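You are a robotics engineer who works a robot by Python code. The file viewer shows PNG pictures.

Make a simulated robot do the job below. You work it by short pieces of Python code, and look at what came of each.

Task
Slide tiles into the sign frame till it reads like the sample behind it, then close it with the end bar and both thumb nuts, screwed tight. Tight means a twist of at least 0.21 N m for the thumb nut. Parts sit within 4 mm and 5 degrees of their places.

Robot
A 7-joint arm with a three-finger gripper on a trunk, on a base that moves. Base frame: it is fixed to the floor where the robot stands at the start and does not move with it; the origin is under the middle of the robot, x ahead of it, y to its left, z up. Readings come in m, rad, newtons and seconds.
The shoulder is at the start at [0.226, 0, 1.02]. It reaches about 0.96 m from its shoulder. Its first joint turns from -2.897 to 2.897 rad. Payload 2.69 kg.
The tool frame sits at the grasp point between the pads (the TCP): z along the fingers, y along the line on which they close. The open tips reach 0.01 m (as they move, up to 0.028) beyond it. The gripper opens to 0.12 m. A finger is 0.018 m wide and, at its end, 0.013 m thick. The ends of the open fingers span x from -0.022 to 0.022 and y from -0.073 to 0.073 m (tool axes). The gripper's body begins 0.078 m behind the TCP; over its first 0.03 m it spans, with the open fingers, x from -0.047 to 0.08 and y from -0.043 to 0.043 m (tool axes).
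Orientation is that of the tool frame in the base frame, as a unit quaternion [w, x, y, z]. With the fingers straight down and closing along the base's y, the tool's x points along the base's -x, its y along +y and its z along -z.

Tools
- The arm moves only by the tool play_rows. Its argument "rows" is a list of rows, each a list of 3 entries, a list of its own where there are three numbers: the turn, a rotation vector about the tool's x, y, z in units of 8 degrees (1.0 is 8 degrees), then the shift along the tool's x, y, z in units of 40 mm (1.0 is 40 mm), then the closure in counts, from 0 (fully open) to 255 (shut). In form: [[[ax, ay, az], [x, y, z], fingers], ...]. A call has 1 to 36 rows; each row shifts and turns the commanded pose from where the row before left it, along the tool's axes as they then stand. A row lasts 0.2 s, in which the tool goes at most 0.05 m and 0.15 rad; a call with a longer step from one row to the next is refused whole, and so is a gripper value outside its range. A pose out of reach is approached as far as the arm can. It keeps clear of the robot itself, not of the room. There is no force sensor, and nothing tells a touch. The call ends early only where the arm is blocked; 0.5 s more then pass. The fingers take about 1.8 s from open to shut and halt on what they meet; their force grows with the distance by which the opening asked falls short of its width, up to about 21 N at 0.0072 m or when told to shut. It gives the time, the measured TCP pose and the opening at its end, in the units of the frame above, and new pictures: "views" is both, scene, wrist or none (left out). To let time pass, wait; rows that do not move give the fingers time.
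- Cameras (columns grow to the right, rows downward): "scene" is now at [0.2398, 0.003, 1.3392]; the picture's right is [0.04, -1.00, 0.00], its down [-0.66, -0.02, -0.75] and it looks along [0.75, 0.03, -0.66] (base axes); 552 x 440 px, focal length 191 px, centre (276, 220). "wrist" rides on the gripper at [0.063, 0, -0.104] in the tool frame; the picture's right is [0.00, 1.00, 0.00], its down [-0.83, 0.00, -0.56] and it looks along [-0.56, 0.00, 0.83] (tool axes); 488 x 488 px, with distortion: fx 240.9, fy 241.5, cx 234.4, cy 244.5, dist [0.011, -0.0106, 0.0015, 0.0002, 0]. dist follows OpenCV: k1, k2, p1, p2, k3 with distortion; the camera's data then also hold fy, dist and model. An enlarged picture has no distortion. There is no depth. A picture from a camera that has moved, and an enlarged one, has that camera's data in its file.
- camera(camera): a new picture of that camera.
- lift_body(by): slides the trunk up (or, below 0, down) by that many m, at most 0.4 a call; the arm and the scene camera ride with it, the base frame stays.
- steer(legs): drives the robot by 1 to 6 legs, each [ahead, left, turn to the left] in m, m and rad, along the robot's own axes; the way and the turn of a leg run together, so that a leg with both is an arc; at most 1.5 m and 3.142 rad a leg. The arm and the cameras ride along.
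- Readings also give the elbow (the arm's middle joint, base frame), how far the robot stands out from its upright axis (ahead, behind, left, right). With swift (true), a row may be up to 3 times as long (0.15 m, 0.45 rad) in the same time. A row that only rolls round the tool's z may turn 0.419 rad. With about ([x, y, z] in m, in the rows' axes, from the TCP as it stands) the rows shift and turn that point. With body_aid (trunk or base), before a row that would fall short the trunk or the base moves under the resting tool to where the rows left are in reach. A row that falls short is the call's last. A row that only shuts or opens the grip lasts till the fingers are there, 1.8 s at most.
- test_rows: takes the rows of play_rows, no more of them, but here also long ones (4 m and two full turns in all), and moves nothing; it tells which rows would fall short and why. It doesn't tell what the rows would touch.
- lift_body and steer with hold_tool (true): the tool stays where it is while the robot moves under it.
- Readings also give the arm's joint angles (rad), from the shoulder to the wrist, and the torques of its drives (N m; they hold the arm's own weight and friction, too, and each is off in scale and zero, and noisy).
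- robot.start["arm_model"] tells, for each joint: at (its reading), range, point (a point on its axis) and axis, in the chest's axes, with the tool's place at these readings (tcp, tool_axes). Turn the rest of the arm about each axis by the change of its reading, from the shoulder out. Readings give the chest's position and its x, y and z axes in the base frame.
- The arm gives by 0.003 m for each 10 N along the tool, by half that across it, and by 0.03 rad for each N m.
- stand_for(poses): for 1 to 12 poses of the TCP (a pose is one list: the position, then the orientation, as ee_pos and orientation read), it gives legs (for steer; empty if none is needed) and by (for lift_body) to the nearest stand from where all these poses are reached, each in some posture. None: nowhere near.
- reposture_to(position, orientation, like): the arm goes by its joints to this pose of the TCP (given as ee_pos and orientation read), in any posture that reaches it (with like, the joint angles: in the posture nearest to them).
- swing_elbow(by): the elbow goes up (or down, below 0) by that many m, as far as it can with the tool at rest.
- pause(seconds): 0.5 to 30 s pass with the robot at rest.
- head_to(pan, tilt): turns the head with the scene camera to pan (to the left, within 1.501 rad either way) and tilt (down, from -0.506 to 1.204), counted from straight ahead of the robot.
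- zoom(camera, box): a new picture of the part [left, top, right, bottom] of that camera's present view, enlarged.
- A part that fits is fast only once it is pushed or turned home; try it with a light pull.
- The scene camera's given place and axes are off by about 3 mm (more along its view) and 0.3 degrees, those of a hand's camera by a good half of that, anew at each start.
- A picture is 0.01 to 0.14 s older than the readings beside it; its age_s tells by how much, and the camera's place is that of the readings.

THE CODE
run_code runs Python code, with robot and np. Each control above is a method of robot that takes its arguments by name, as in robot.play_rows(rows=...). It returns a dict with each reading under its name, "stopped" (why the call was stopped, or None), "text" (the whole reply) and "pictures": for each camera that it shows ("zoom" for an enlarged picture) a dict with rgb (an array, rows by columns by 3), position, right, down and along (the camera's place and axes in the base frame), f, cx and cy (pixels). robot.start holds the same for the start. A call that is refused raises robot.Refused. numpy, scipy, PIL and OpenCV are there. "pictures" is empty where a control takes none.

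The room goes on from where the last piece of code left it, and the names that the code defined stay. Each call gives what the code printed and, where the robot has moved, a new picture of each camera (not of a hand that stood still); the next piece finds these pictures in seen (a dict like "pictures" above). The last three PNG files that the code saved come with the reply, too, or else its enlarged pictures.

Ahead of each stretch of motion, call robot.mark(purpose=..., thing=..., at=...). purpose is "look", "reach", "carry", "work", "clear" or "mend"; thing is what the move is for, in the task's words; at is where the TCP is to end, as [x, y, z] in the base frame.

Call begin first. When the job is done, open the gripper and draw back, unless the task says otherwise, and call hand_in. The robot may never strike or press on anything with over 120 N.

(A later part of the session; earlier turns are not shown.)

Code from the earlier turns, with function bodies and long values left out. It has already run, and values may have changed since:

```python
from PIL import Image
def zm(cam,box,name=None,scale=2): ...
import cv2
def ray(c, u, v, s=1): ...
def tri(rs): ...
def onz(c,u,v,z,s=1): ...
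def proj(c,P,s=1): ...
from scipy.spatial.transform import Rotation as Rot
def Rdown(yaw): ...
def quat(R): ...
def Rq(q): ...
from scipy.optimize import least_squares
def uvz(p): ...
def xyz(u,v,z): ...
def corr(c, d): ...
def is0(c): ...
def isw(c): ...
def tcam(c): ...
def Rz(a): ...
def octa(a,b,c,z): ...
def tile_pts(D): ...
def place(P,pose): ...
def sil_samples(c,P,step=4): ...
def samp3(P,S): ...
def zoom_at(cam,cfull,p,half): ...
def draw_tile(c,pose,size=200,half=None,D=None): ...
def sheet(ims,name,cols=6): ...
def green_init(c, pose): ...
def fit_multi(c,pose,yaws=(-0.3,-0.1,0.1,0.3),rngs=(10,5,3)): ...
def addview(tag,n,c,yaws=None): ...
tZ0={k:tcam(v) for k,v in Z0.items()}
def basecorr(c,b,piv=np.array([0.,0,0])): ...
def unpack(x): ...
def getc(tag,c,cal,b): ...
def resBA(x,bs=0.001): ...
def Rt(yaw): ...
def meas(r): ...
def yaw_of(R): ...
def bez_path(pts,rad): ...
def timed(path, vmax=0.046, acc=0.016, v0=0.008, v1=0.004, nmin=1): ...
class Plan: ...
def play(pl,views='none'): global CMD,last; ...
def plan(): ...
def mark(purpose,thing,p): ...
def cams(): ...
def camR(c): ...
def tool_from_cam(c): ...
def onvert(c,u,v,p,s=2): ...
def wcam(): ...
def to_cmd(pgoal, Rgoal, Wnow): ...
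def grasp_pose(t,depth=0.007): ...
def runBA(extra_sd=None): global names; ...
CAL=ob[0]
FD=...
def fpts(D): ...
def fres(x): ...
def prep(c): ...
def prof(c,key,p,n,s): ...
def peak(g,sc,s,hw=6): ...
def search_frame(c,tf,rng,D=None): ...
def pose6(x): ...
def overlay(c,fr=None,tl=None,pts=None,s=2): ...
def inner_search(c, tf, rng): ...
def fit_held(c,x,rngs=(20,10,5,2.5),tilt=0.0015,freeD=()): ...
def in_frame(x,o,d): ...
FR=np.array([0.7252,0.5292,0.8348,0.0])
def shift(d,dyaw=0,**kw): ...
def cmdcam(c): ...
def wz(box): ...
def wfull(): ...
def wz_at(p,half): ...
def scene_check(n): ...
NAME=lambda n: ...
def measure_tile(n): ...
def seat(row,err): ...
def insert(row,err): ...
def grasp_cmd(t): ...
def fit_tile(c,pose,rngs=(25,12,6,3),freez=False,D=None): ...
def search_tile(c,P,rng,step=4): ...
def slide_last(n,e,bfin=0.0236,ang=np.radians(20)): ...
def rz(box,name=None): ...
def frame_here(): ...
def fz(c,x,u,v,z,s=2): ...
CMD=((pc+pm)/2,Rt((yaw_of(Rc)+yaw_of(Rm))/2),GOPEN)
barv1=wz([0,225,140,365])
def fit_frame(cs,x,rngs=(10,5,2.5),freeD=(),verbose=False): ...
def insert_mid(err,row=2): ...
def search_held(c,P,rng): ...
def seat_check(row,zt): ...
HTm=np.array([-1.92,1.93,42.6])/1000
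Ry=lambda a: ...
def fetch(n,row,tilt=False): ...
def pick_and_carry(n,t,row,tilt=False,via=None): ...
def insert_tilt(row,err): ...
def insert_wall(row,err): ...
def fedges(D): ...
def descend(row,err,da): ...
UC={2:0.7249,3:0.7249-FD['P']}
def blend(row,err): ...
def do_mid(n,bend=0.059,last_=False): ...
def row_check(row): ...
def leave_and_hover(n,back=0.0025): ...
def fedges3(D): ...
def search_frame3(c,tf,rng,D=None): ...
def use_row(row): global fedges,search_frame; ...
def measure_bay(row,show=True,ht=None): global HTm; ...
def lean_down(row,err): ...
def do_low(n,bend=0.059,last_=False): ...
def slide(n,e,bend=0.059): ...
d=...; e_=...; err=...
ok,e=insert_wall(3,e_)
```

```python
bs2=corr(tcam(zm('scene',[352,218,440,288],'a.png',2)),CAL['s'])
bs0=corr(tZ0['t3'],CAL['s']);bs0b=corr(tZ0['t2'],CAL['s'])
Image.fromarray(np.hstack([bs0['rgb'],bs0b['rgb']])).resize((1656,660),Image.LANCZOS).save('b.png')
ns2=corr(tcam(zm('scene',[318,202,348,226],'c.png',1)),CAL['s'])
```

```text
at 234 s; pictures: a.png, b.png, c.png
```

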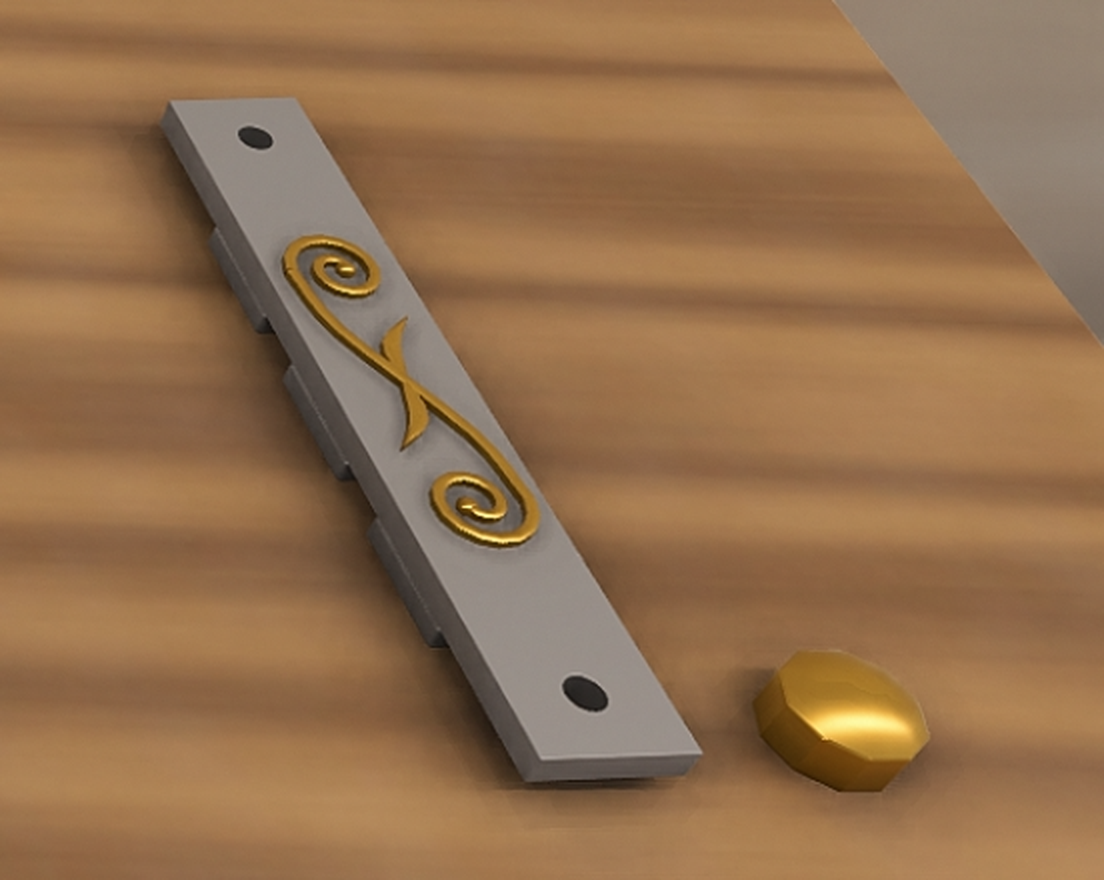

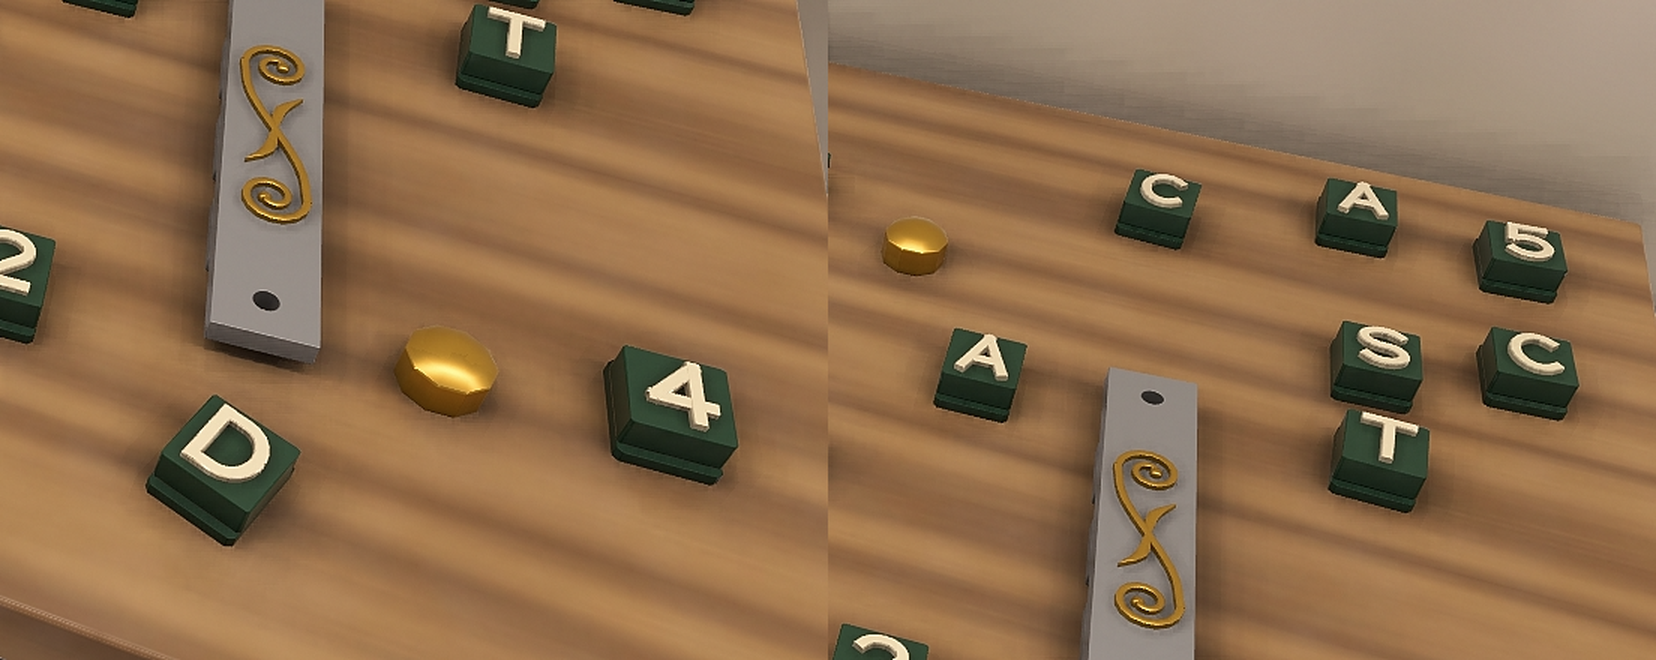

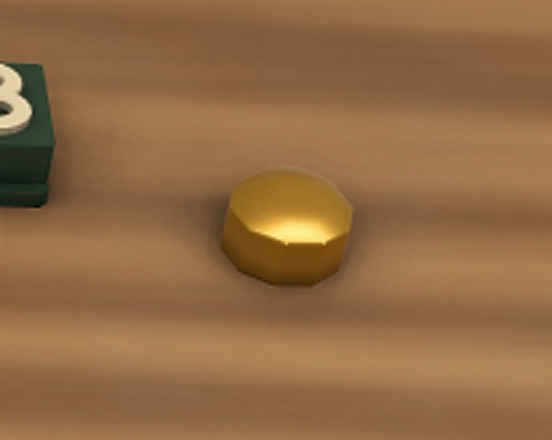

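```python
BP={}
for nm,o in dict(nl=[(bs2,538,757,2),(bs0,208,321,1.5),(barv1,283,172,2)],nr=[(bs2,702,755,2),(bs0,320,347,1.5)],nlb=[(bs2,526,781,2),(bs0,206,339,1.5),(barv1,335,124,2)],
  hn=[(bs2,585,693,2),(bs0,266,300,1.5),(barv1,204,302,2)],hf=[(bs2,255,137,2),(bs0b,1152-828,397,1.5)],fl=[(bs2,171,101,2),(bs0b,1110-828,368,1.5)],fr=[(bs2,295,98,2),(bs0b,1196-828,384,1.5)],
  lug_n_bot=[(bs2,428,646,2),(barv1,540,354,2)],lug_f_bot=[(bs2,368,533,2),(barv1,651,531,2)],lug_n_top=[(bs2,437,628,2),(barv1,510,388,2)]).items():
    p,e=tri([ray(*k) for k in o]);BP[nm]=p;print(nm,p,np.array(e)*1000)
bc=(BP['hn']+BP['hf'])/2;d=BP['hf']-BP['hn'];byaw=np.arctan2(d[1],d[0]);print(bc,byaw,np.linalg.norm(d))
for k,p in BP.items(): print(k,Rz(-byaw)@(p-bc)*1000)
print('hole dia',np.linalg.norm(onz(barv1,158,296,bc[2],2)-onz(barv1,250,310,bc[2],2))*1000)
use_row(3);c=rz([120,110,190,180],'a.png')
```

```text
nl [0.6924 0.0332 0.8369] [0.5763 0.9583 0.681 ]
nr [ 0.6959 -0.006   0.8358] [0.0602 0.0602]
nlb [0.6931 0.0314 0.8259] [0.2518 0.678  0.5833]
hn [0.7106 0.0148 0.837 ] [0.2689 0.509  0.4758]
hf [0.9005 0.0302 0.8359] [0.2713 0.2713]
fl [0.9156 0.0503 0.8353] [0.4622 0.4622]
fr [0.9176 0.0128 0.8363] [0.3202 0.3202]
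lug_n_bot [0.7319 0.0387 0.8233] [0.048 0.048]
lug_f_bot [0.768  0.0394 0.8209] [0.0675 0.0675]
lug_n_top [0.7325 0.0384 0.8298] [0.4602 0.4602]
[0.8056 0.0225 0.8364] 0.08107053732736133 0.19051612902238205
nl [-111.9455   19.7955    0.464 ]
nr [-111.6699  -19.5602   -0.6369]
nlb [-111.3805   17.989   -10.4828]
hn [-95.2564   0.       0.5702]
hf [95.2564  0.     -0.5702]
fl [111.9241  18.7545  -1.1412]
fr [110.8675 -18.7096  -0.1332]
lug_n_bot [-72.0784  22.0716 -13.0934]
lug_f_bot [-36.1017  19.9226 -15.5675]
lug_n_top [-71.5983  21.757   -6.6306]
hole dia 10.108592012490202
at 234 s; pictures: a.png
```

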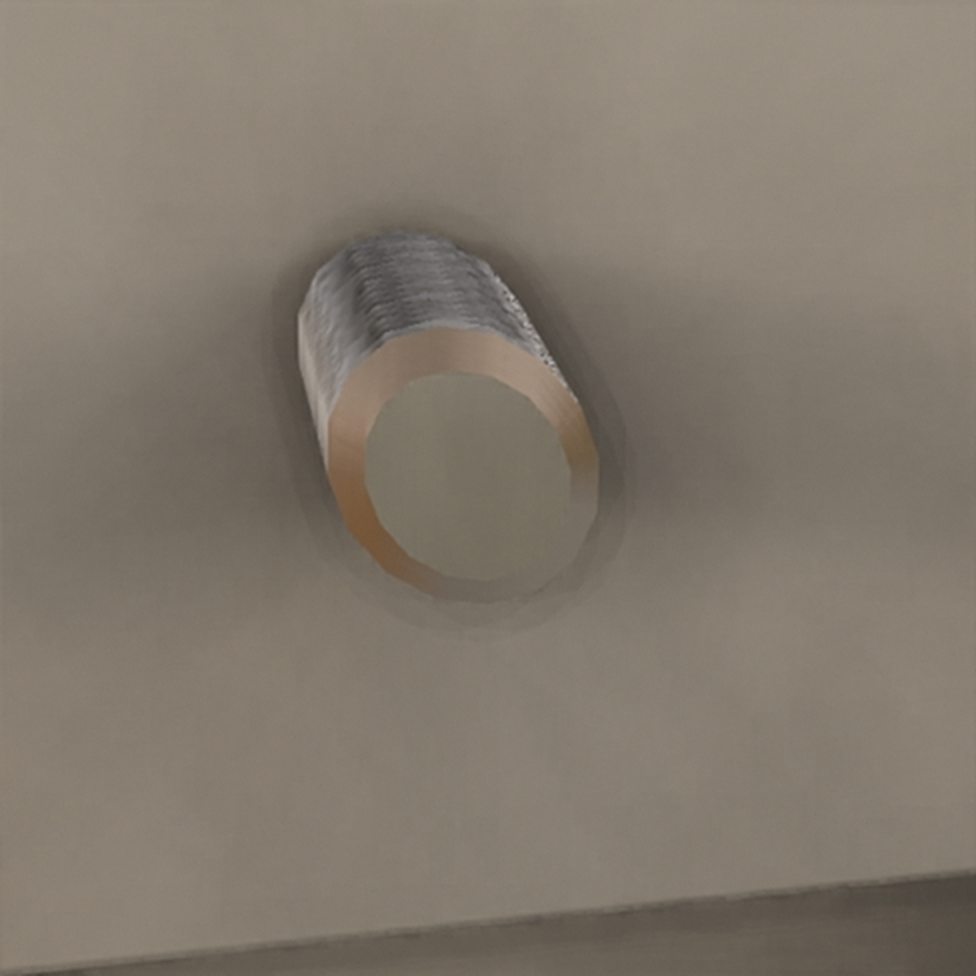

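```python
BOFF=0.012   # grip this far toward the near end, so that both holes show in the wrist picture
def bar_grasp(bc,yaw,ztop):
    R=Rt(yaw);g=np.array([bc[0],bc[1],0])-Rz(yaw)@np.array([BOFF,0,0]);p=g-R@np.array([-0.0014,0.0019,0]);p[2]=ztop+0.025;return p,R
pg,Rg=bar_grasp(bc,byaw,0.8355);ph=pg+[0,0,0.028];pl=plan();mark('reach','end bar',pg)
pl.step(pl.p+[0,-0.004,0.003],pl.R,pl.g)
pl.go([[pl.p[0],pl.p[1]-0.01,0.918],[*ph[:2],0.918],ph],Rg,g=138,rad=[0.03,0.06],span=(0.15,0.85),gat=0.1)
print(robot.test_rows(rows=pl.rows)['text']);play(pl)
bw1=wz([160,0,310,150]);bw2=wz([160,200,310,350])
Image.fromarray(bw1['rgb']).resize((976,976),Image.LANCZOS).save('a.png');Image.fromarray(bw2['rgb']).resize((976,976),Image.LANCZOS).save('b.png')
sg=zm('scene',[130,232,250,306],'c.png',2)
```

```text
every row is in reach
t=237.6 rows=17 stop=None p=[0.7908 0.0203 0.886 ] err=[-1.5432  0.7353 -2.5   ] rot=[ 0.0045  0.0072 -0.0007] w=0.0558 tq=[-0.96, 18.52, -9.97, -2.31, -0.07, 0.08, -0.13]
at 238 s; pictures: scene, wrist, a.png, b.png, c.png
```

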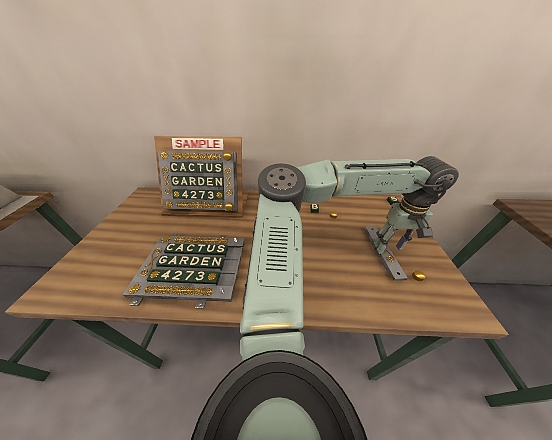

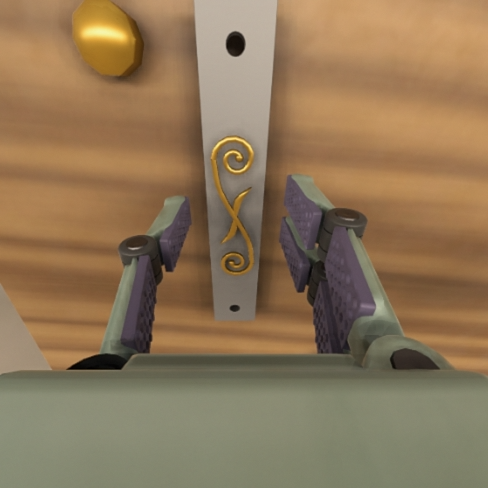

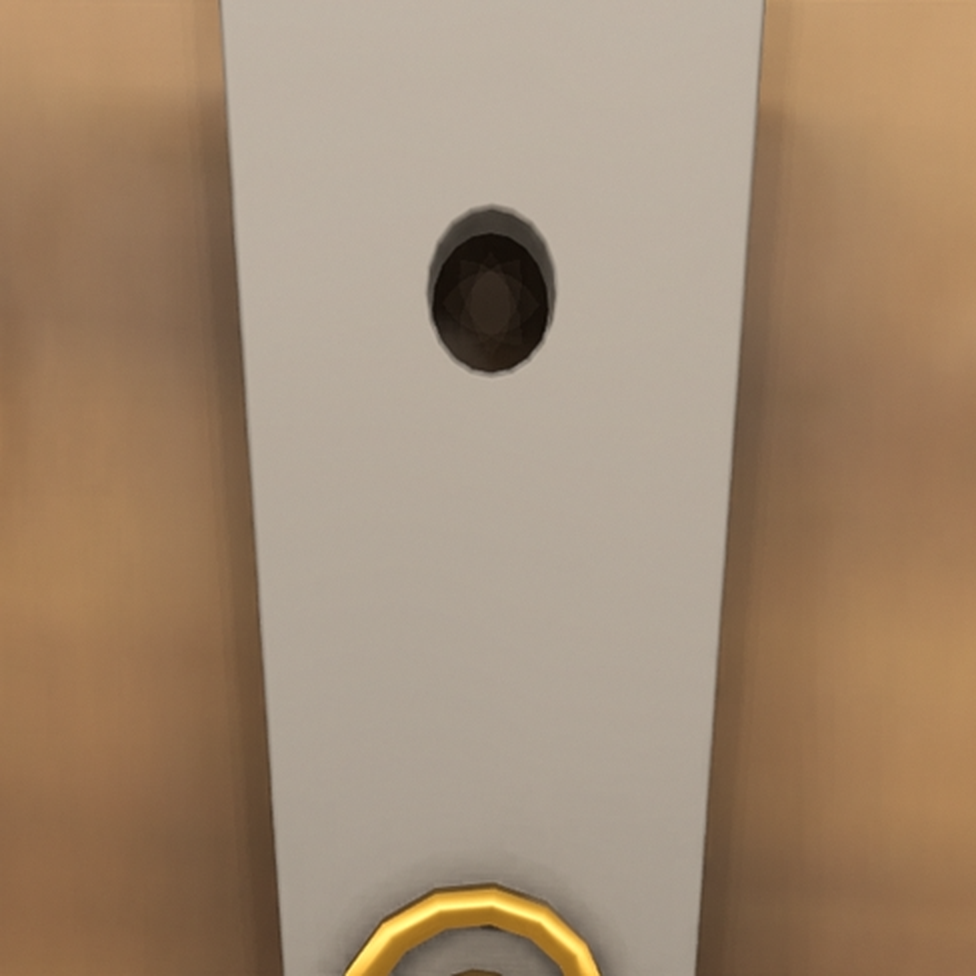

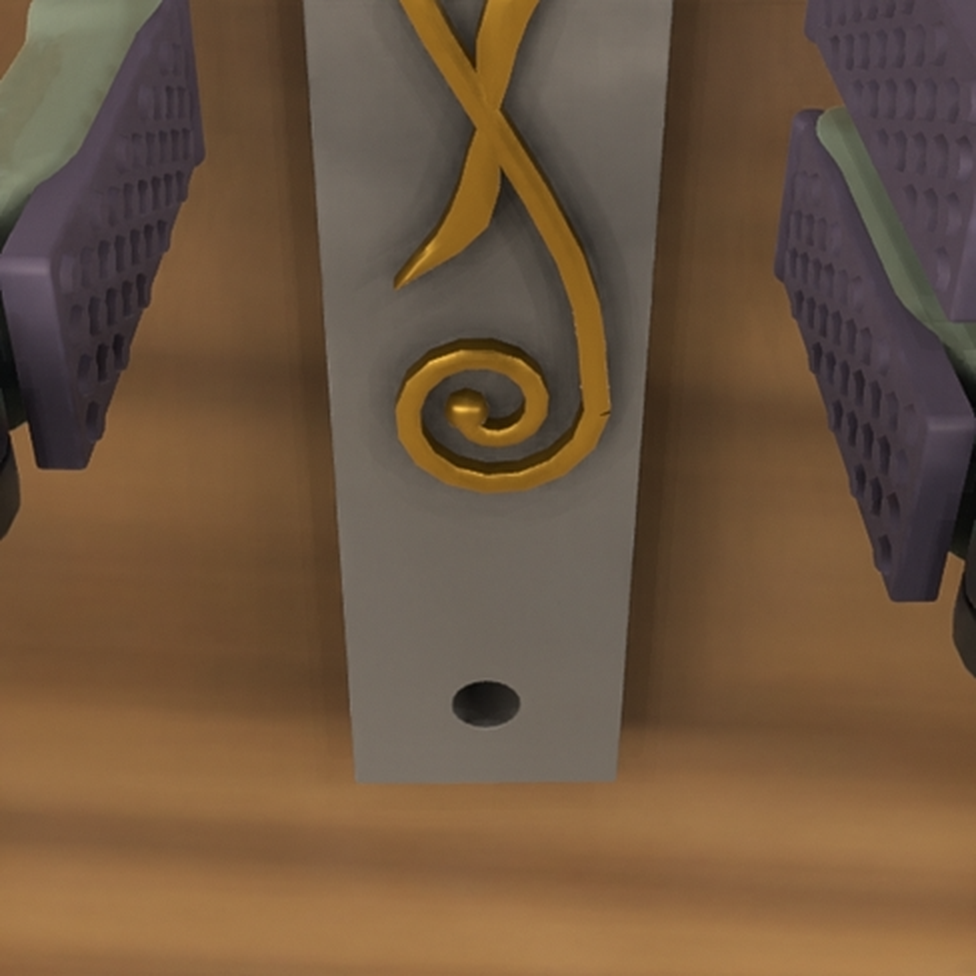

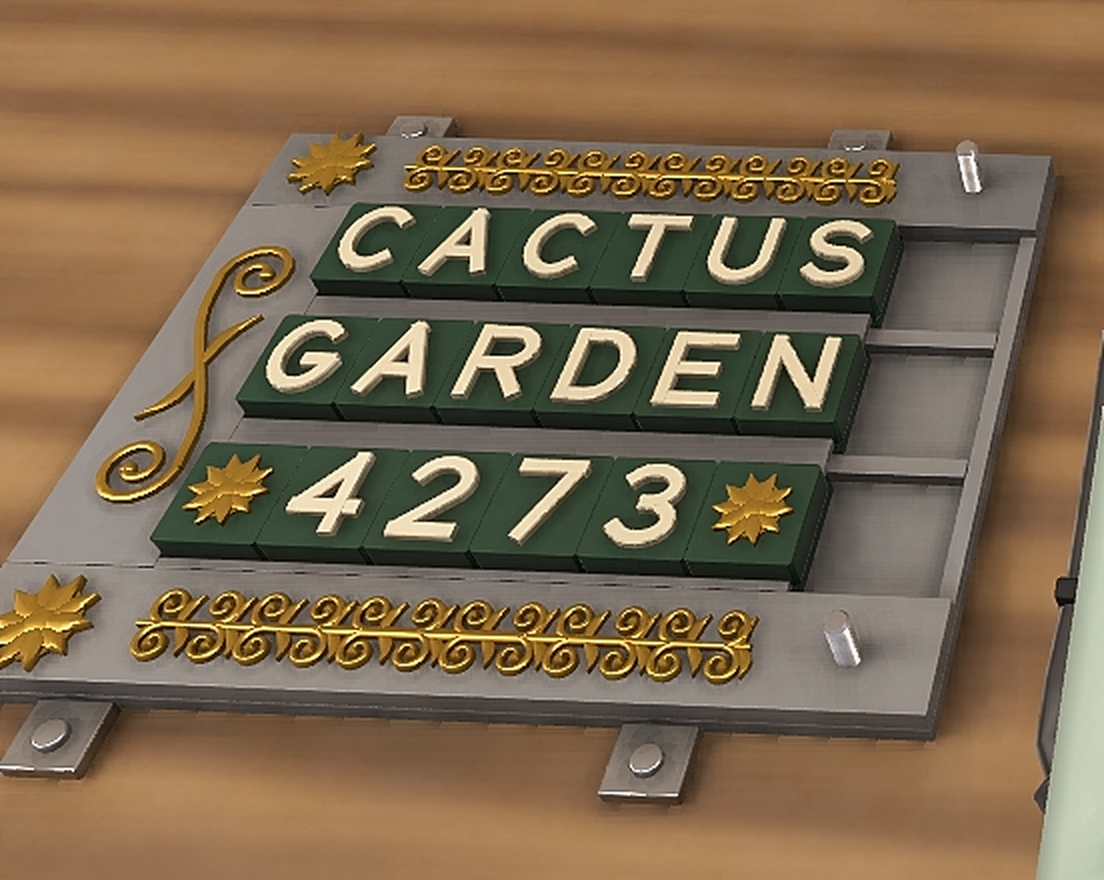

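```python
def hole_pts(c,guess,rad):
    prep(c);out=[];cen=np.array(guess,float)
    for it in range(2):
        an=np.linspace(0,2*np.pi,48,endpoint=False);n=np.stack([np.cos(an),np.sin(an)],1);s=np.arange(rad*0.35,rad*1.7,0.25)
        L=prof(c,'_L',np.tile(cen,(48,1)),n,s);g=np.gradient(L,axis=1);top=L[:,-8:].mean(1,keepdims=True)
        sc=g*(np.roll(L,-8,1)>0.85*top);sc[:,-8:]=0
        d,v=peak(g,sc,s,5);q=cen+n*d[:,None];cen=np.array(cv2.fitEllipse(q.astype(np.float32))[0])
    return q
def side_pts(c,tf,w,arange,rng=8):
    prep(c);out=[]
    for sg in(-1,1):
        X=np.array([[a,sg*w/2,0] for a in arange]);p=proj(c,tf(X));n=np.tile([sg*1.,0],(len(X),1));s=np.arange(-rng-3,rng+3.01,.25)
        B=prof(c,'_B',p,n,s);g=-np.gradient(B,axis=1);sc=g.copy();sc[:,:12]=0;sc[:,-12:]=0;d,v=peak(g,sc,s,5)
        ok=(v>0.8)&(p[:,1]>3)&(p[:,1]<485);out+=[(sg,*q) for q in (p+n*d[:,None])[ok]]
    return np.array(out)
BW=dict(w=0.038,r=0.0047,s=0.09515)
def fit_bar(c1,c2,x,sides=True,free=(),tilt=0.002):
    x=np.array(x,float);t0=x[4:6].copy()
    q1=hole_pts(c1,proj(c1,pose6(x)(np.array([[-BW['s'],0,0]])))[0],np.ptp(proj(c1,pose6(x)(np.array([[-BW['s'],-.0052,0],[-BW['s'],.0052,0]])))[:,0])/2*1.1)
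    q2=hole_pts(c2,proj(c2,pose6(x)(np.array([[BW['s'],0,0]])))[0],np.ptp(proj(c2,pose6(x)(np.array([[BW['s'],-.0045,0],[BW['s'],.0045,0]])))[:,0])/2)
    sp=[side_pts(c1,pose6(x),BW['w'],np.arange(-0.105,-0.05,0.002)),side_pts(c2,pose6(x),BW['w'],np.arange(0.06,0.108,0.002))] if sides else []
    def loc(c,q,y):
        o=[in_frame(y,*ray(c,*k)) for k in q];return np.array([a+d*(-a[2]/d[2]) for a,d in o])
    def rs(y):
        D=dict(BW);D.update(zip(free,y[6:]));out=[]
        for c,q,sg in((c1,q1,-1),(c2,q2,1)):
            P=loc(c,q,y);out.append((np.hypot(P[:,0]-sg*D['s'],P[:,1])-D['r'])/0.0002)
        for c,q in zip((c1,c2),sp):
            if len(q): P=loc(c,q[:,1:],y);out.append((P[:,1]-q[:,0]*D['w']/2)/0.0002)
        r_=np.concatenate(out);return np.r_[np.sign(r_)*np.sqrt(np.log1p(r_**2)),(y[4:6]-t0)/tilt]
    so=least_squares(rs,np.r_[x,[BW[k] for k in free]],x_scale=1e-3);print('bar',so.x,'res',np.median(np.abs(so.fun)))
    ims=[overlay(c,None,None,np.r_[q,s_[:,1:]] if len(s_) else q,1) for c,q,s_ in zip((c1,c2),(q1,q2),sp or ([],[]))];Image.fromarray(np.hstack(ims)).save('a.png')
    return so.x
h1_=onz(bw1,492,290,0.838,2);h2_=onz(bw2,486,704,0.838,2);print(h1_,h2_,np.linalg.norm(h1_-h2_))
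d=h2_-h1_;xb=np.r_[(h1_+h2_)/2,np.arctan2(d[1],d[0]),0,0]
xb=fit_bar(bw1,bw2,xb,free=('w','r'),tilt=0.004)
nw=wz([50,0,150,100]);Image.fromarray(nw['rgb']).resize((976,976),Image.LANCZOS).save('b.png')
```

```text
[0.7143 0.0143 0.838 ] [0.9049 0.0301 0.838 ] 0.19124060989767253
bar [ 0.8091  0.0221  0.8381  0.083  -0.0014 -0.0069  0.0389  0.0049] res 0.2703394777415825
at 238 s; pictures: a.png, b.png
```

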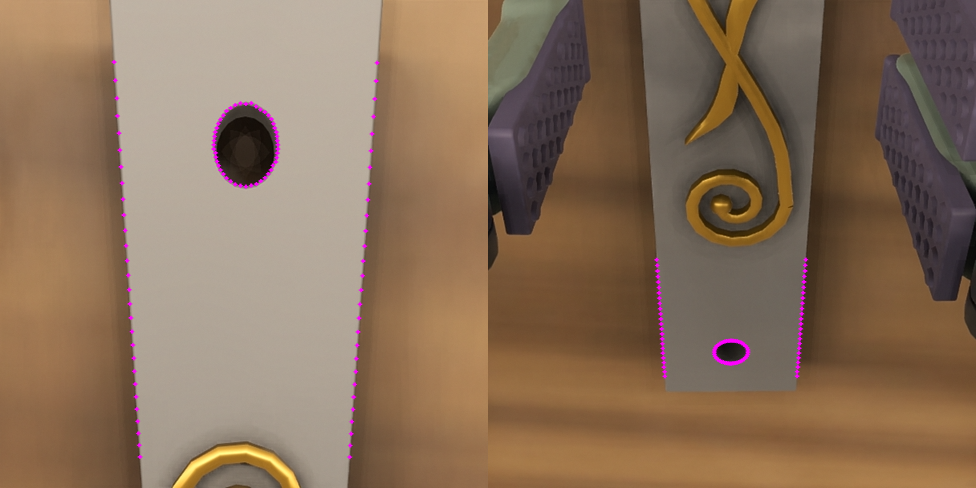

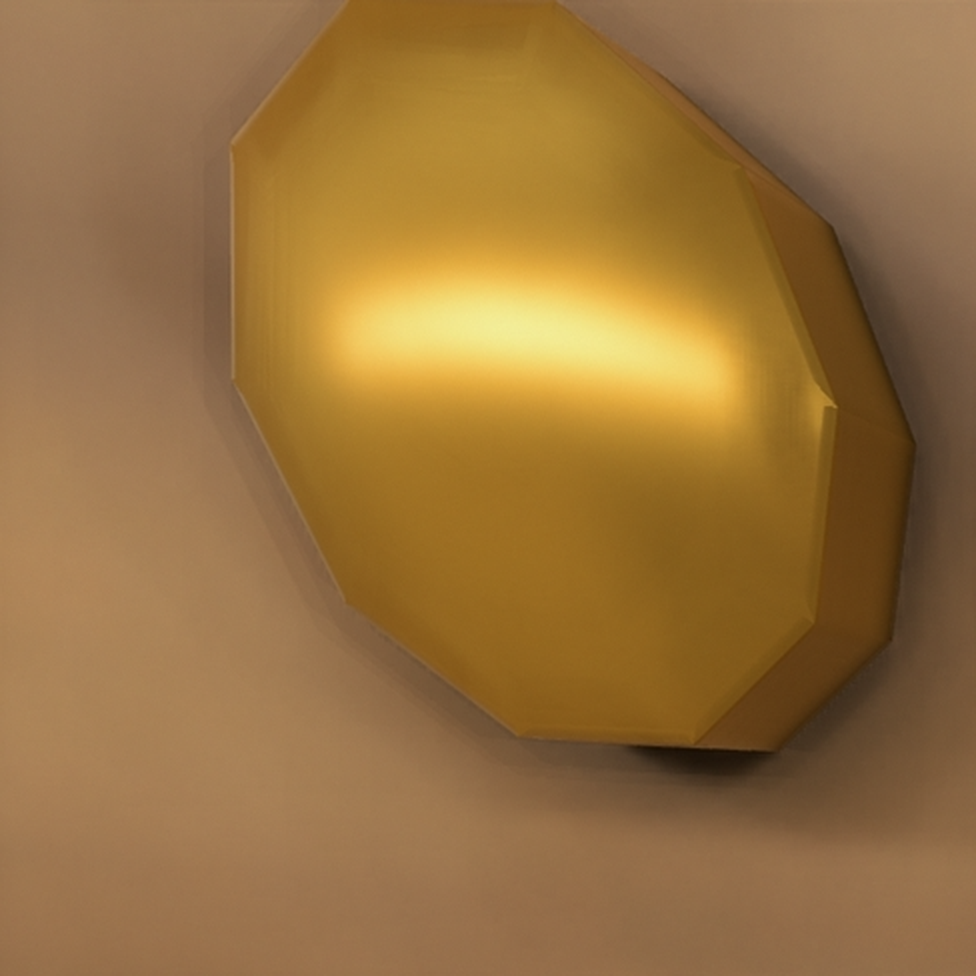

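```python
BW.update(w=xb[6],r=xb[7]);NW_CMD=CMD
pg,Rg=bar_grasp(xb,xb[3],xb[2]);mark('reach','end bar',pg)
pl=plan().go([pg],Rg,acc=0.008,nmin=3).grip(200);r=play(pl)
assert 0.036<r['gripper_width']<0.041
b1=wz([160,0,310,150]);b2=wz([160,200,310,350]);x0b=fit_bar(b1,b2,xb[:6],tilt=0.004)
BH=CMD[1].T@(x0b[:3]-CMD[0]);BR=CMD[1].T@Rz(x0b[3])@Rot.from_rotvec([x0b[4],x0b[5],0]).as_matrix();print('bar in tool',BH*1000)
Rh=Rt(0.0005+yaw_of(CMD[1])-x0b[3]);ph=np.array([0.7251,0.5293,0.8705])-Rh@BH;mark('carry','end bar',ph-[0,0,0.02])
pl=plan().go([[*pl.p[:2],0.925],[*ph[:2],0.925],ph],Rh,rad=[0.04,0.025],span=(0.15,0.8),vmax=0.04,acc=0.012);play(pl)
```

```text
t=239.4 rows=4 stop=None p=[0.7945 0.02   0.8625] err=[-1.4618  0.8714 -0.6461] rot=[ 0.0025  0.0068 -0.0026] w=0.0388 tq=[-1.29, 18.62, -9.66, -1.82, -0.02, 0.08, -0.05]
bar [ 0.8092  0.0221  0.8373  0.0812 -0.002  -0.0073] res 0.2307221475174867
bar in tool [-13.4367   1.9067  25.8006]
t=243.2 rows=17 stop=None p=[0.7082 0.529  0.896 ] err=[-3.4533  1.6182 -0.3006] rot=[-0.0011  0.0059 -0.0071] w=0.0388 tq=[-1.35, 14.33, -10.16, -2.28, -0.03, 0.14, -0.1]
at 243 s; pictures: scene, wrist, a.png
```

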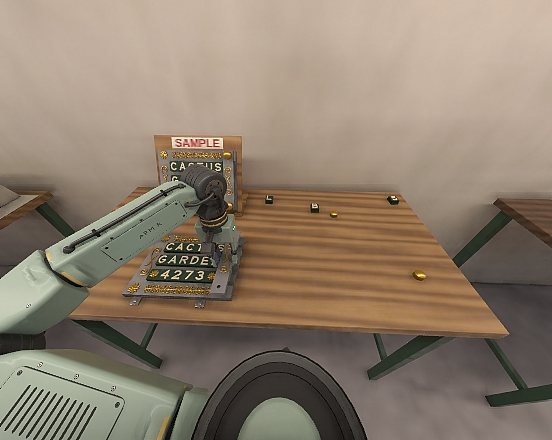

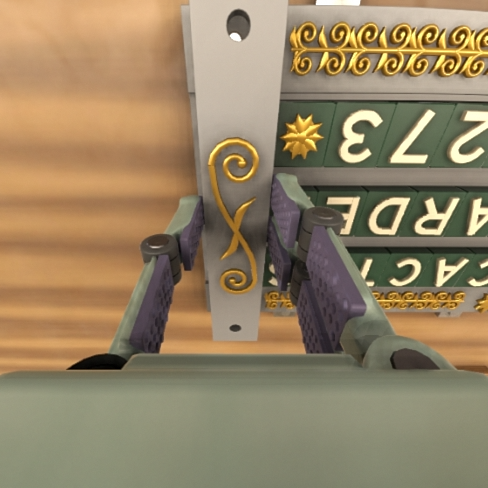

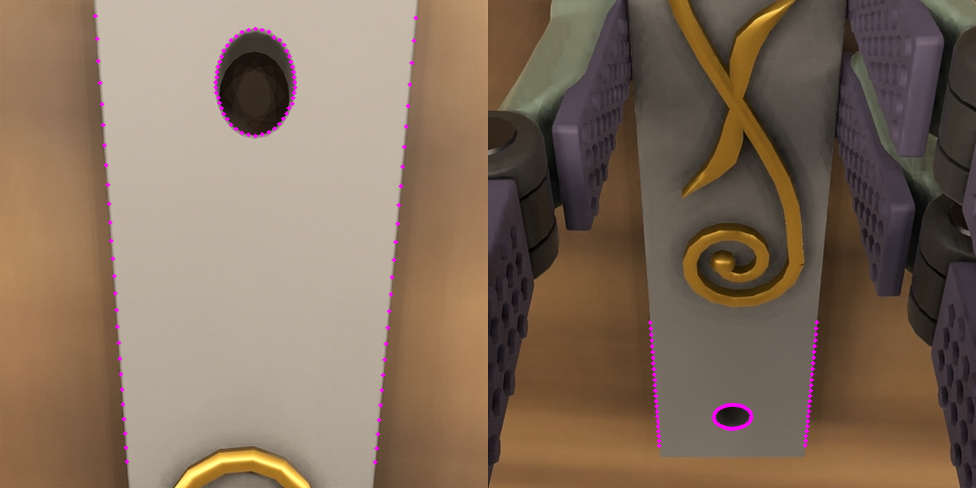

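```python
def fedgesB(D):
    P,rw,lw,bl,br,zr,H,be=[D[k] for k in('P','rw','lw','bl','br','zr','H','be')];n=-1.5*P
    E=[((n+rw,be+.001,0),(n+rw,be+.0035,0),(n-.01,0,0)),((n+lw,0.07,0),(n+lw,0.0701,0),(n,0.07,0)),
       ((-H,be+.001,0),(-H,be+.004,0),(-H+.01,0,0)),((-H,0.056,0),(-H,0.13,0),(-H+.01,0.08,0)),
       ((-H+.002,be,0),(n,be,0),(-H+.01,0,0))]
    return np.array(E)
a1=rz([170,0,330,100],'b.png')
s1_=corr(tcam(zm('scene',[196,258,252,303],'c.png',2)),CAL['s']);s2_=corr(tcam(zm('scene',[210,220,260,260],'d.png',2)),CAL['s'])
```

```text
at 243 s; pictures: b.png, c.png, d.png
```

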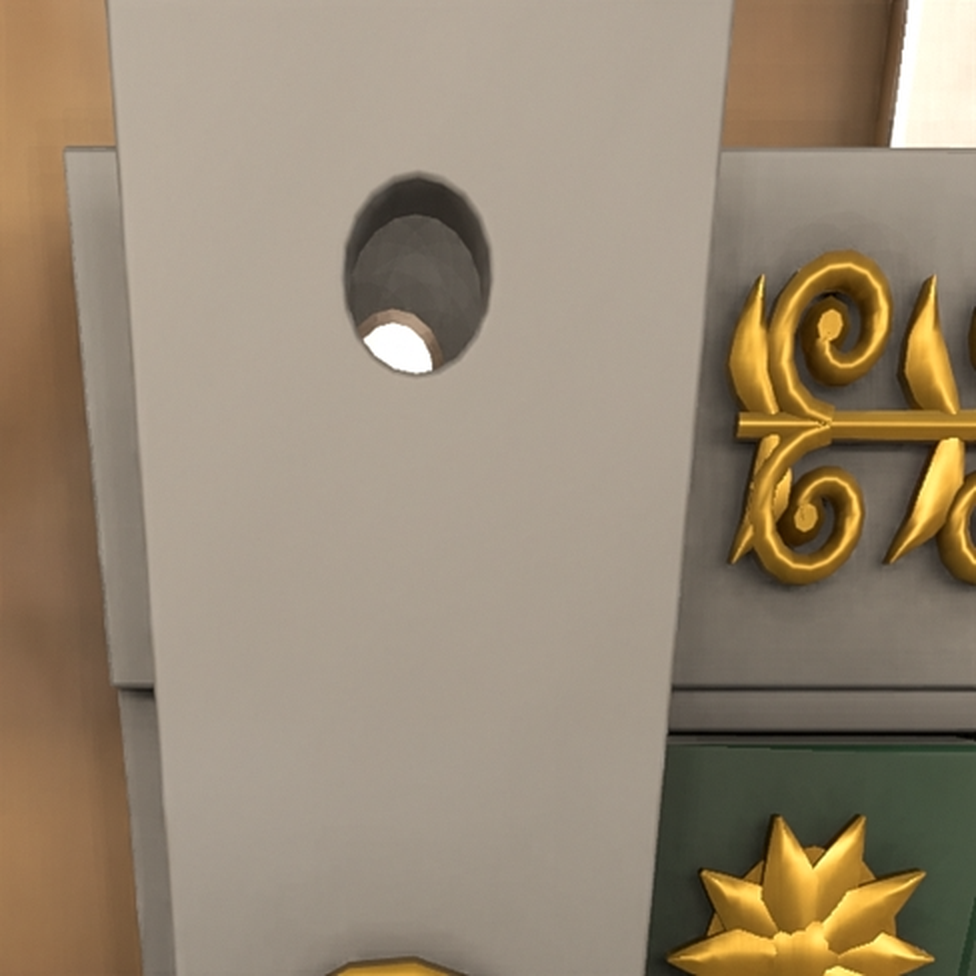

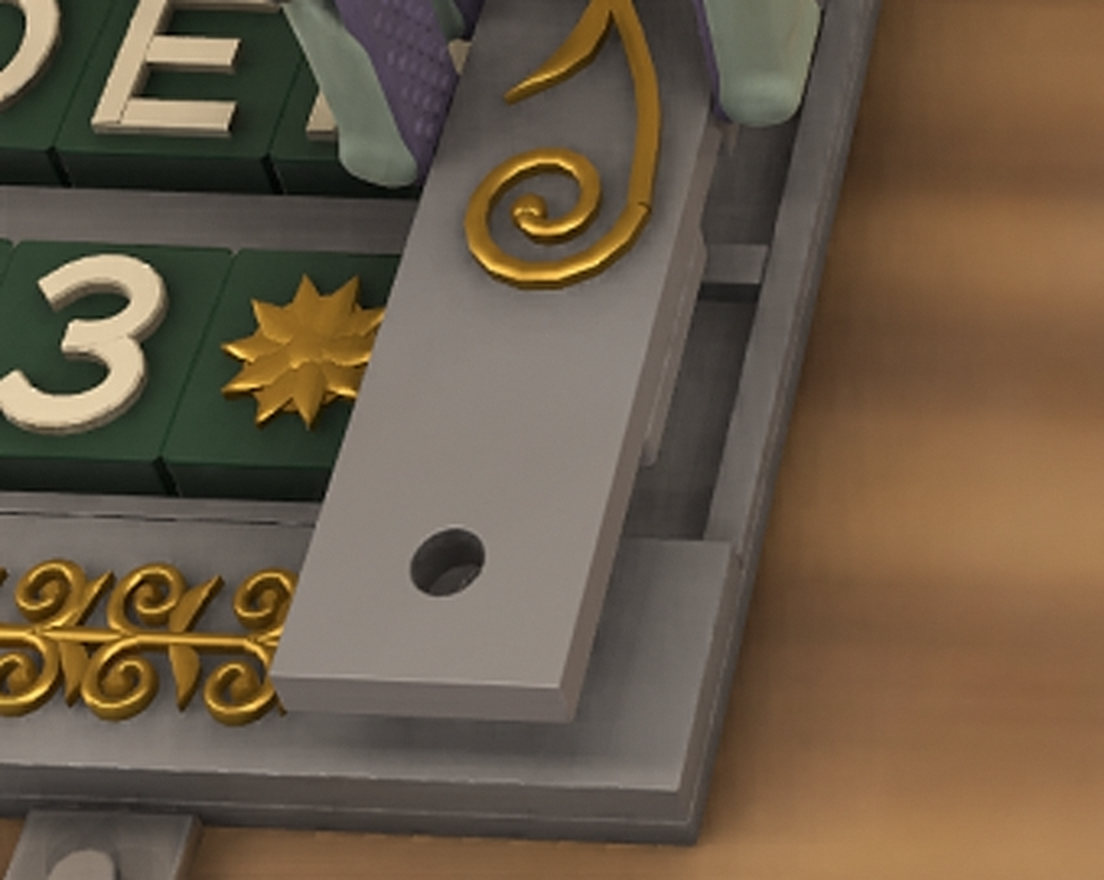

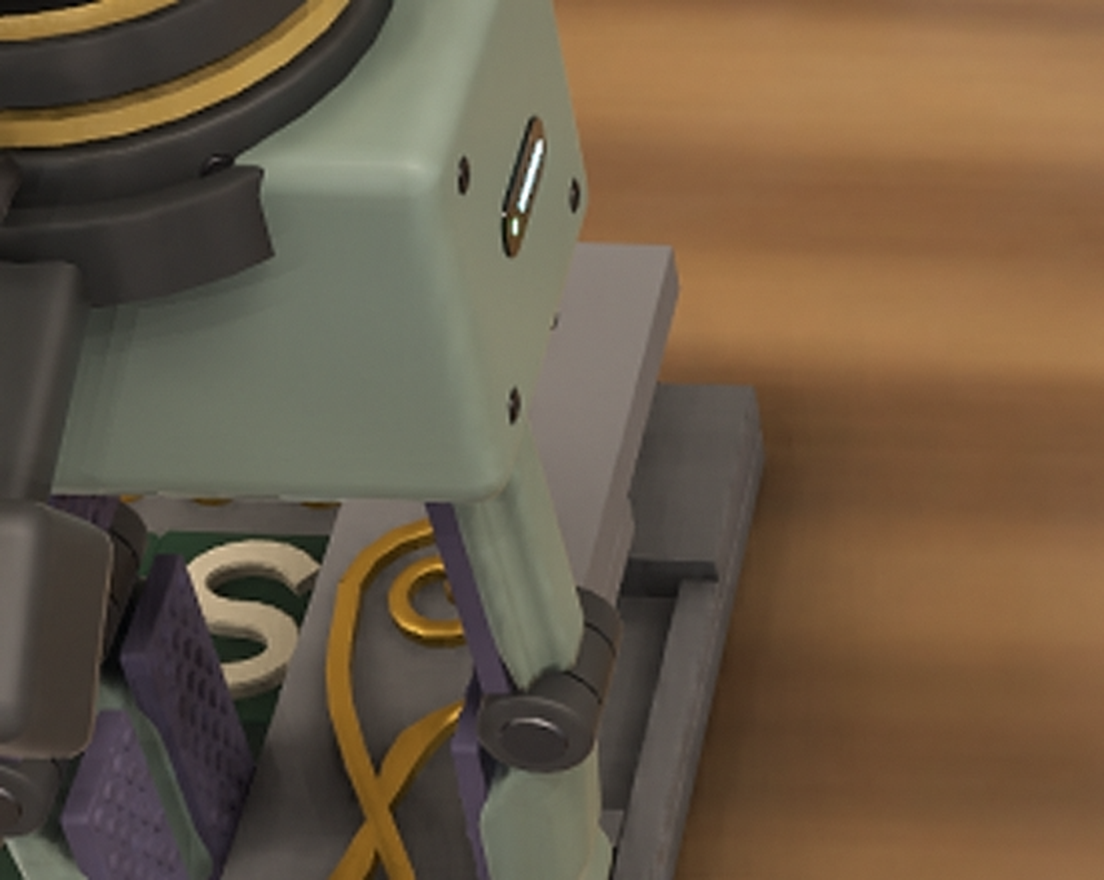

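```python
def fit_outer(cs,x,rngs=(14,6,3),extra=()):
    D=FD;H,be,P=D['H'],D['be'],D['P']
    E=np.array([((-H,be+.001,0),(-H,be+.004,0),(0,0,0)),((-H,0.057,0),(-H,0.13,0),(0,0,0)),((-H+.002,be,0),(-1.5*P,be,0),(0,0,0)),
                ((H-.002,be,0),(1.5*P,be,0),(0,0,0)),((H,0.03,0),(H,0.04,0),(0,0,0)),((H,0.075,0),(H,0.16,0),(0,0,0))]+list(extra))
    x=np.r_[x[:4],0,0]
    for rng in rngs:
        M=[]
        for c in cs:
            prep(c);I=np.array([(i,t) for i,(a,b_,m) in enumerate(E) for k in [max(3,int(np.linalg.norm(a-b_)/0.0015))] for t in (np.arange(k)+.5)/k])
            ii=I[:,0].astype(int);t=I[:,1:2];X=E[ii,0]*(1-t)+E[ii,1]*t;tf=pose6(x);p=proj(c,tf(X));tg=proj(c,tf(E[ii,1]))-proj(c,tf(E[ii,0]))
            n=np.stack([tg[:,1],-tg[:,0]],1);n/=np.linalg.norm(n,axis=1)[:,None];n*=np.sign(((p-proj(c,tf(E[ii,2])))*n).sum(1))[:,None]
            s=np.arange(-rng-3,rng+3.01,0.25);Hh,Ww=c['_R'].shape;ok=(p[:,0]>5)&(p[:,0]<Ww-5)&(p[:,1]>5)&(p[:,1]<Hh-5)
            R=prof(c,'_R',p,n,s);G=prof(c,'_G',p,n,s);B=prof(c,'_B',p,n,s);g=np.gradient(np.log((R+5)/(B+5)),axis=1)*4
            sc=g*(np.roll((R>G)&(G>B)&(R<1.35*B+4),10,1)&np.roll(R>1.5*B,-10,1));sc[:,:12]=0;sc[:,-12:]=0;d,v=peak(g,sc,s,5);ok&=v>0.03
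            M.append((X[ok],n[ok],(p+n*d[:,None])[ok],ii[ok]))
        raw=lambda y:np.concatenate([((proj(c,pose6(y)(m[0]))-m[2])*m[1]).sum(1) for c,m in zip(cs,M)]);w_=1
        for it in range(4):
            x=least_squares(lambda y:np.r_[raw(y)*w_,y[4:6]/0.0015,(y[2]-FR[2])/0.002],x,method='lm',x_scale=1e-3).x;r_=raw(x);w_=1/np.sqrt(1+(r_/max(rng/5,.5))**2)
    print('frame',x,np.median(np.abs(r_)),[np.bincount(m[3],minlength=len(E)) for m in M]);return x,M
def measure_bar(sides=False):
    W=wcam();pt,Rt_=tool_from_cam(W)
    b1=rz([160,0,310,150]);b2=rz([160,200,310,350]);f1_=rz([170,0,470,300]);f2_=rz([190,200,488,400])
    Rb=Rt_@BR;yb=np.arctan2(Rb[1,0],Rb[0,0]);tl=Rot.from_matrix(Rz(-yb)@Rb).as_rotvec()
    xb_=fit_bar(b1,b2,np.r_[pt+Rt_@BH,yb,tl[0],tl[1]],sides=sides,tilt=0.004);x,M=fit_outer([b1,b2,f1_,f2_],FR)
    out=[]
    for sg in(-1,1):
        h=in_frame(x,pose6(xb_)(np.array([[sg*BW['s'],0,0]]))[0],np.zeros(3))[0]-[sg*BW['s'],0,0];out.append(h);print('hole',sg,h*1000)
    print('in tool',Rt_.T@(xb_[:3]-pt)*1000,'tilt',xb_[3:]-x[3:])
    Image.fromarray(np.hstack([overlay(f1_,None,None,M[2][2],1),overlay(f2_,None,None,M[3][2],1)])).save('b.png')
    return np.array(out),x,xb_
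ho,x,xb_=measure_bar()
print('stud via hole',fz(a1,x,393,383,FD['sh']))
for nm,c,q in (('A',s1_,(679,791)),('A2',s2_,(752,386)),('C',s2_,(716,562)),('B',s1_,(730,543))): print(nm,onz(c,*q,0.8342,2))
for nm,c,q in (('hole',s1_,(448,562)),('nr',s1_,(560,687)),('fr',s2_,(671,247))): print(nm,onz(c,*q,0.8342+ho[:,2].mean(),2))
```

```text
bar [ 0.7206  0.5294  0.8703 -0.0044 -0.002   0.0053] res 0.2688423229493867
frame [ 0.7236  0.528   0.8353 -0.0012  0.0008 -0.0004] 0.1692924773992407 [array([ 3,  0, 21,  0,  0,  0]), array([ 0,  0,  0, 21,  6,  0]), array([ 3, 36, 21,  9,  0,  0]), array([ 0,  0,  0, 21,  6,  6])]
hole -1 [-3.037   1.6927 35.5698]
hole 1 [-3.041   1.074  34.4987]
in tool [-13.6193   1.8999  25.3463] tilt [-0.0032 -0.0028  0.0056]
stud via hole [-94.1499   0.148   22.4566]
A [0.6132 0.5021 0.8342]
A2 [0.837  0.5026 0.8342]
C [0.7997 0.502  0.8342]
B [0.6503 0.5028 0.8342]
hole [0.6268 0.5309 0.8692]
nr [0.6099 0.5115 0.8692]
fr [0.8337 0.5108 0.8692]
at 243 s; pictures: a.png, b.png
```

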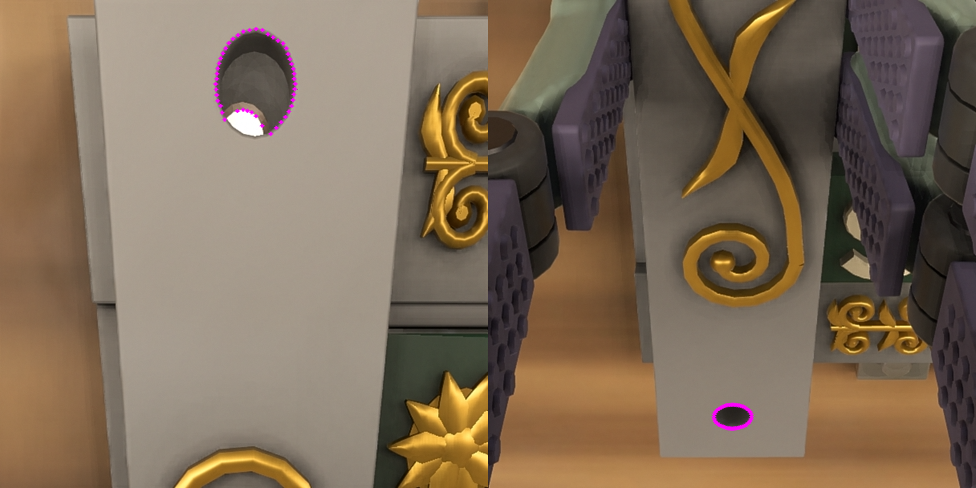

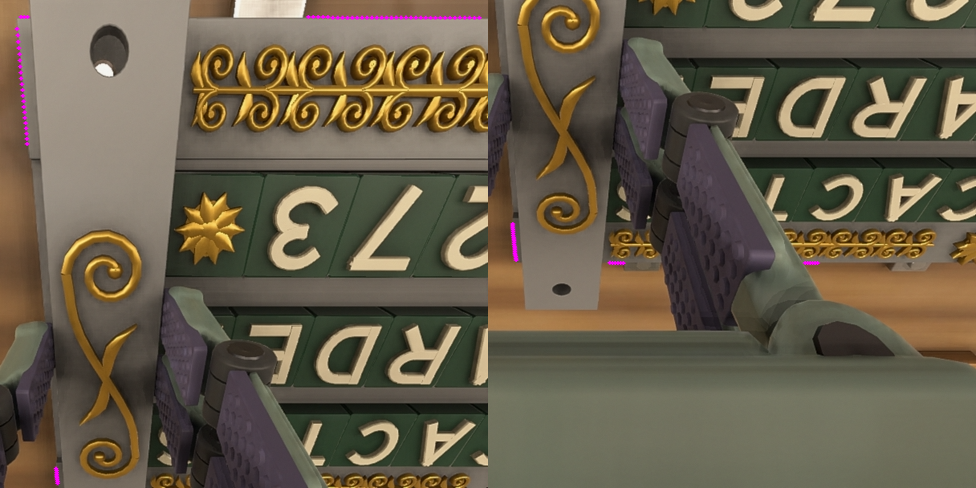

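```python
play(shift([0.0017,-0.0009,-0.0013],0.002,nmin=2))
ho,x,xb_=measure_bar();a1=rz([200,0,280,80],'c.png')
```

```text
t=244.0 rows=2 stop=None p=[0.7114 0.5274 0.895 ] err=[-1.9701  0.9732 -0.0006] rot=[-0.0011  0.0059 -0.0048] w=0.0388 tq=[-0.54, 14.27, -9.7, -2.67, -0.04, 0.04, -0.02]
bar [ 0.7258  0.529   0.87   -0.0037 -0.0041  0.0034] res 0.21397014173388607
frame [ 0.7274  0.5282  0.8348 -0.0024 -0.0001 -0.    ] 0.22509946121430585 [array([ 0,  0, 21,  0,  0,  0]), array([ 0,  0,  0, 21,  6,  0]), array([ 0,  0, 21, 10,  0,  0]), array([ 0,  0,  0, 21,  6,  7])]
hole -1 [-1.565   0.9513 35.5115]
hole 1 [-1.5663  0.6962 34.8622]
in tool [-13.6611   1.8992  25.3339] tilt [-0.0013 -0.004   0.0034]
at 244 s; pictures: scene, wrist, a.png, b.png, c.png
```

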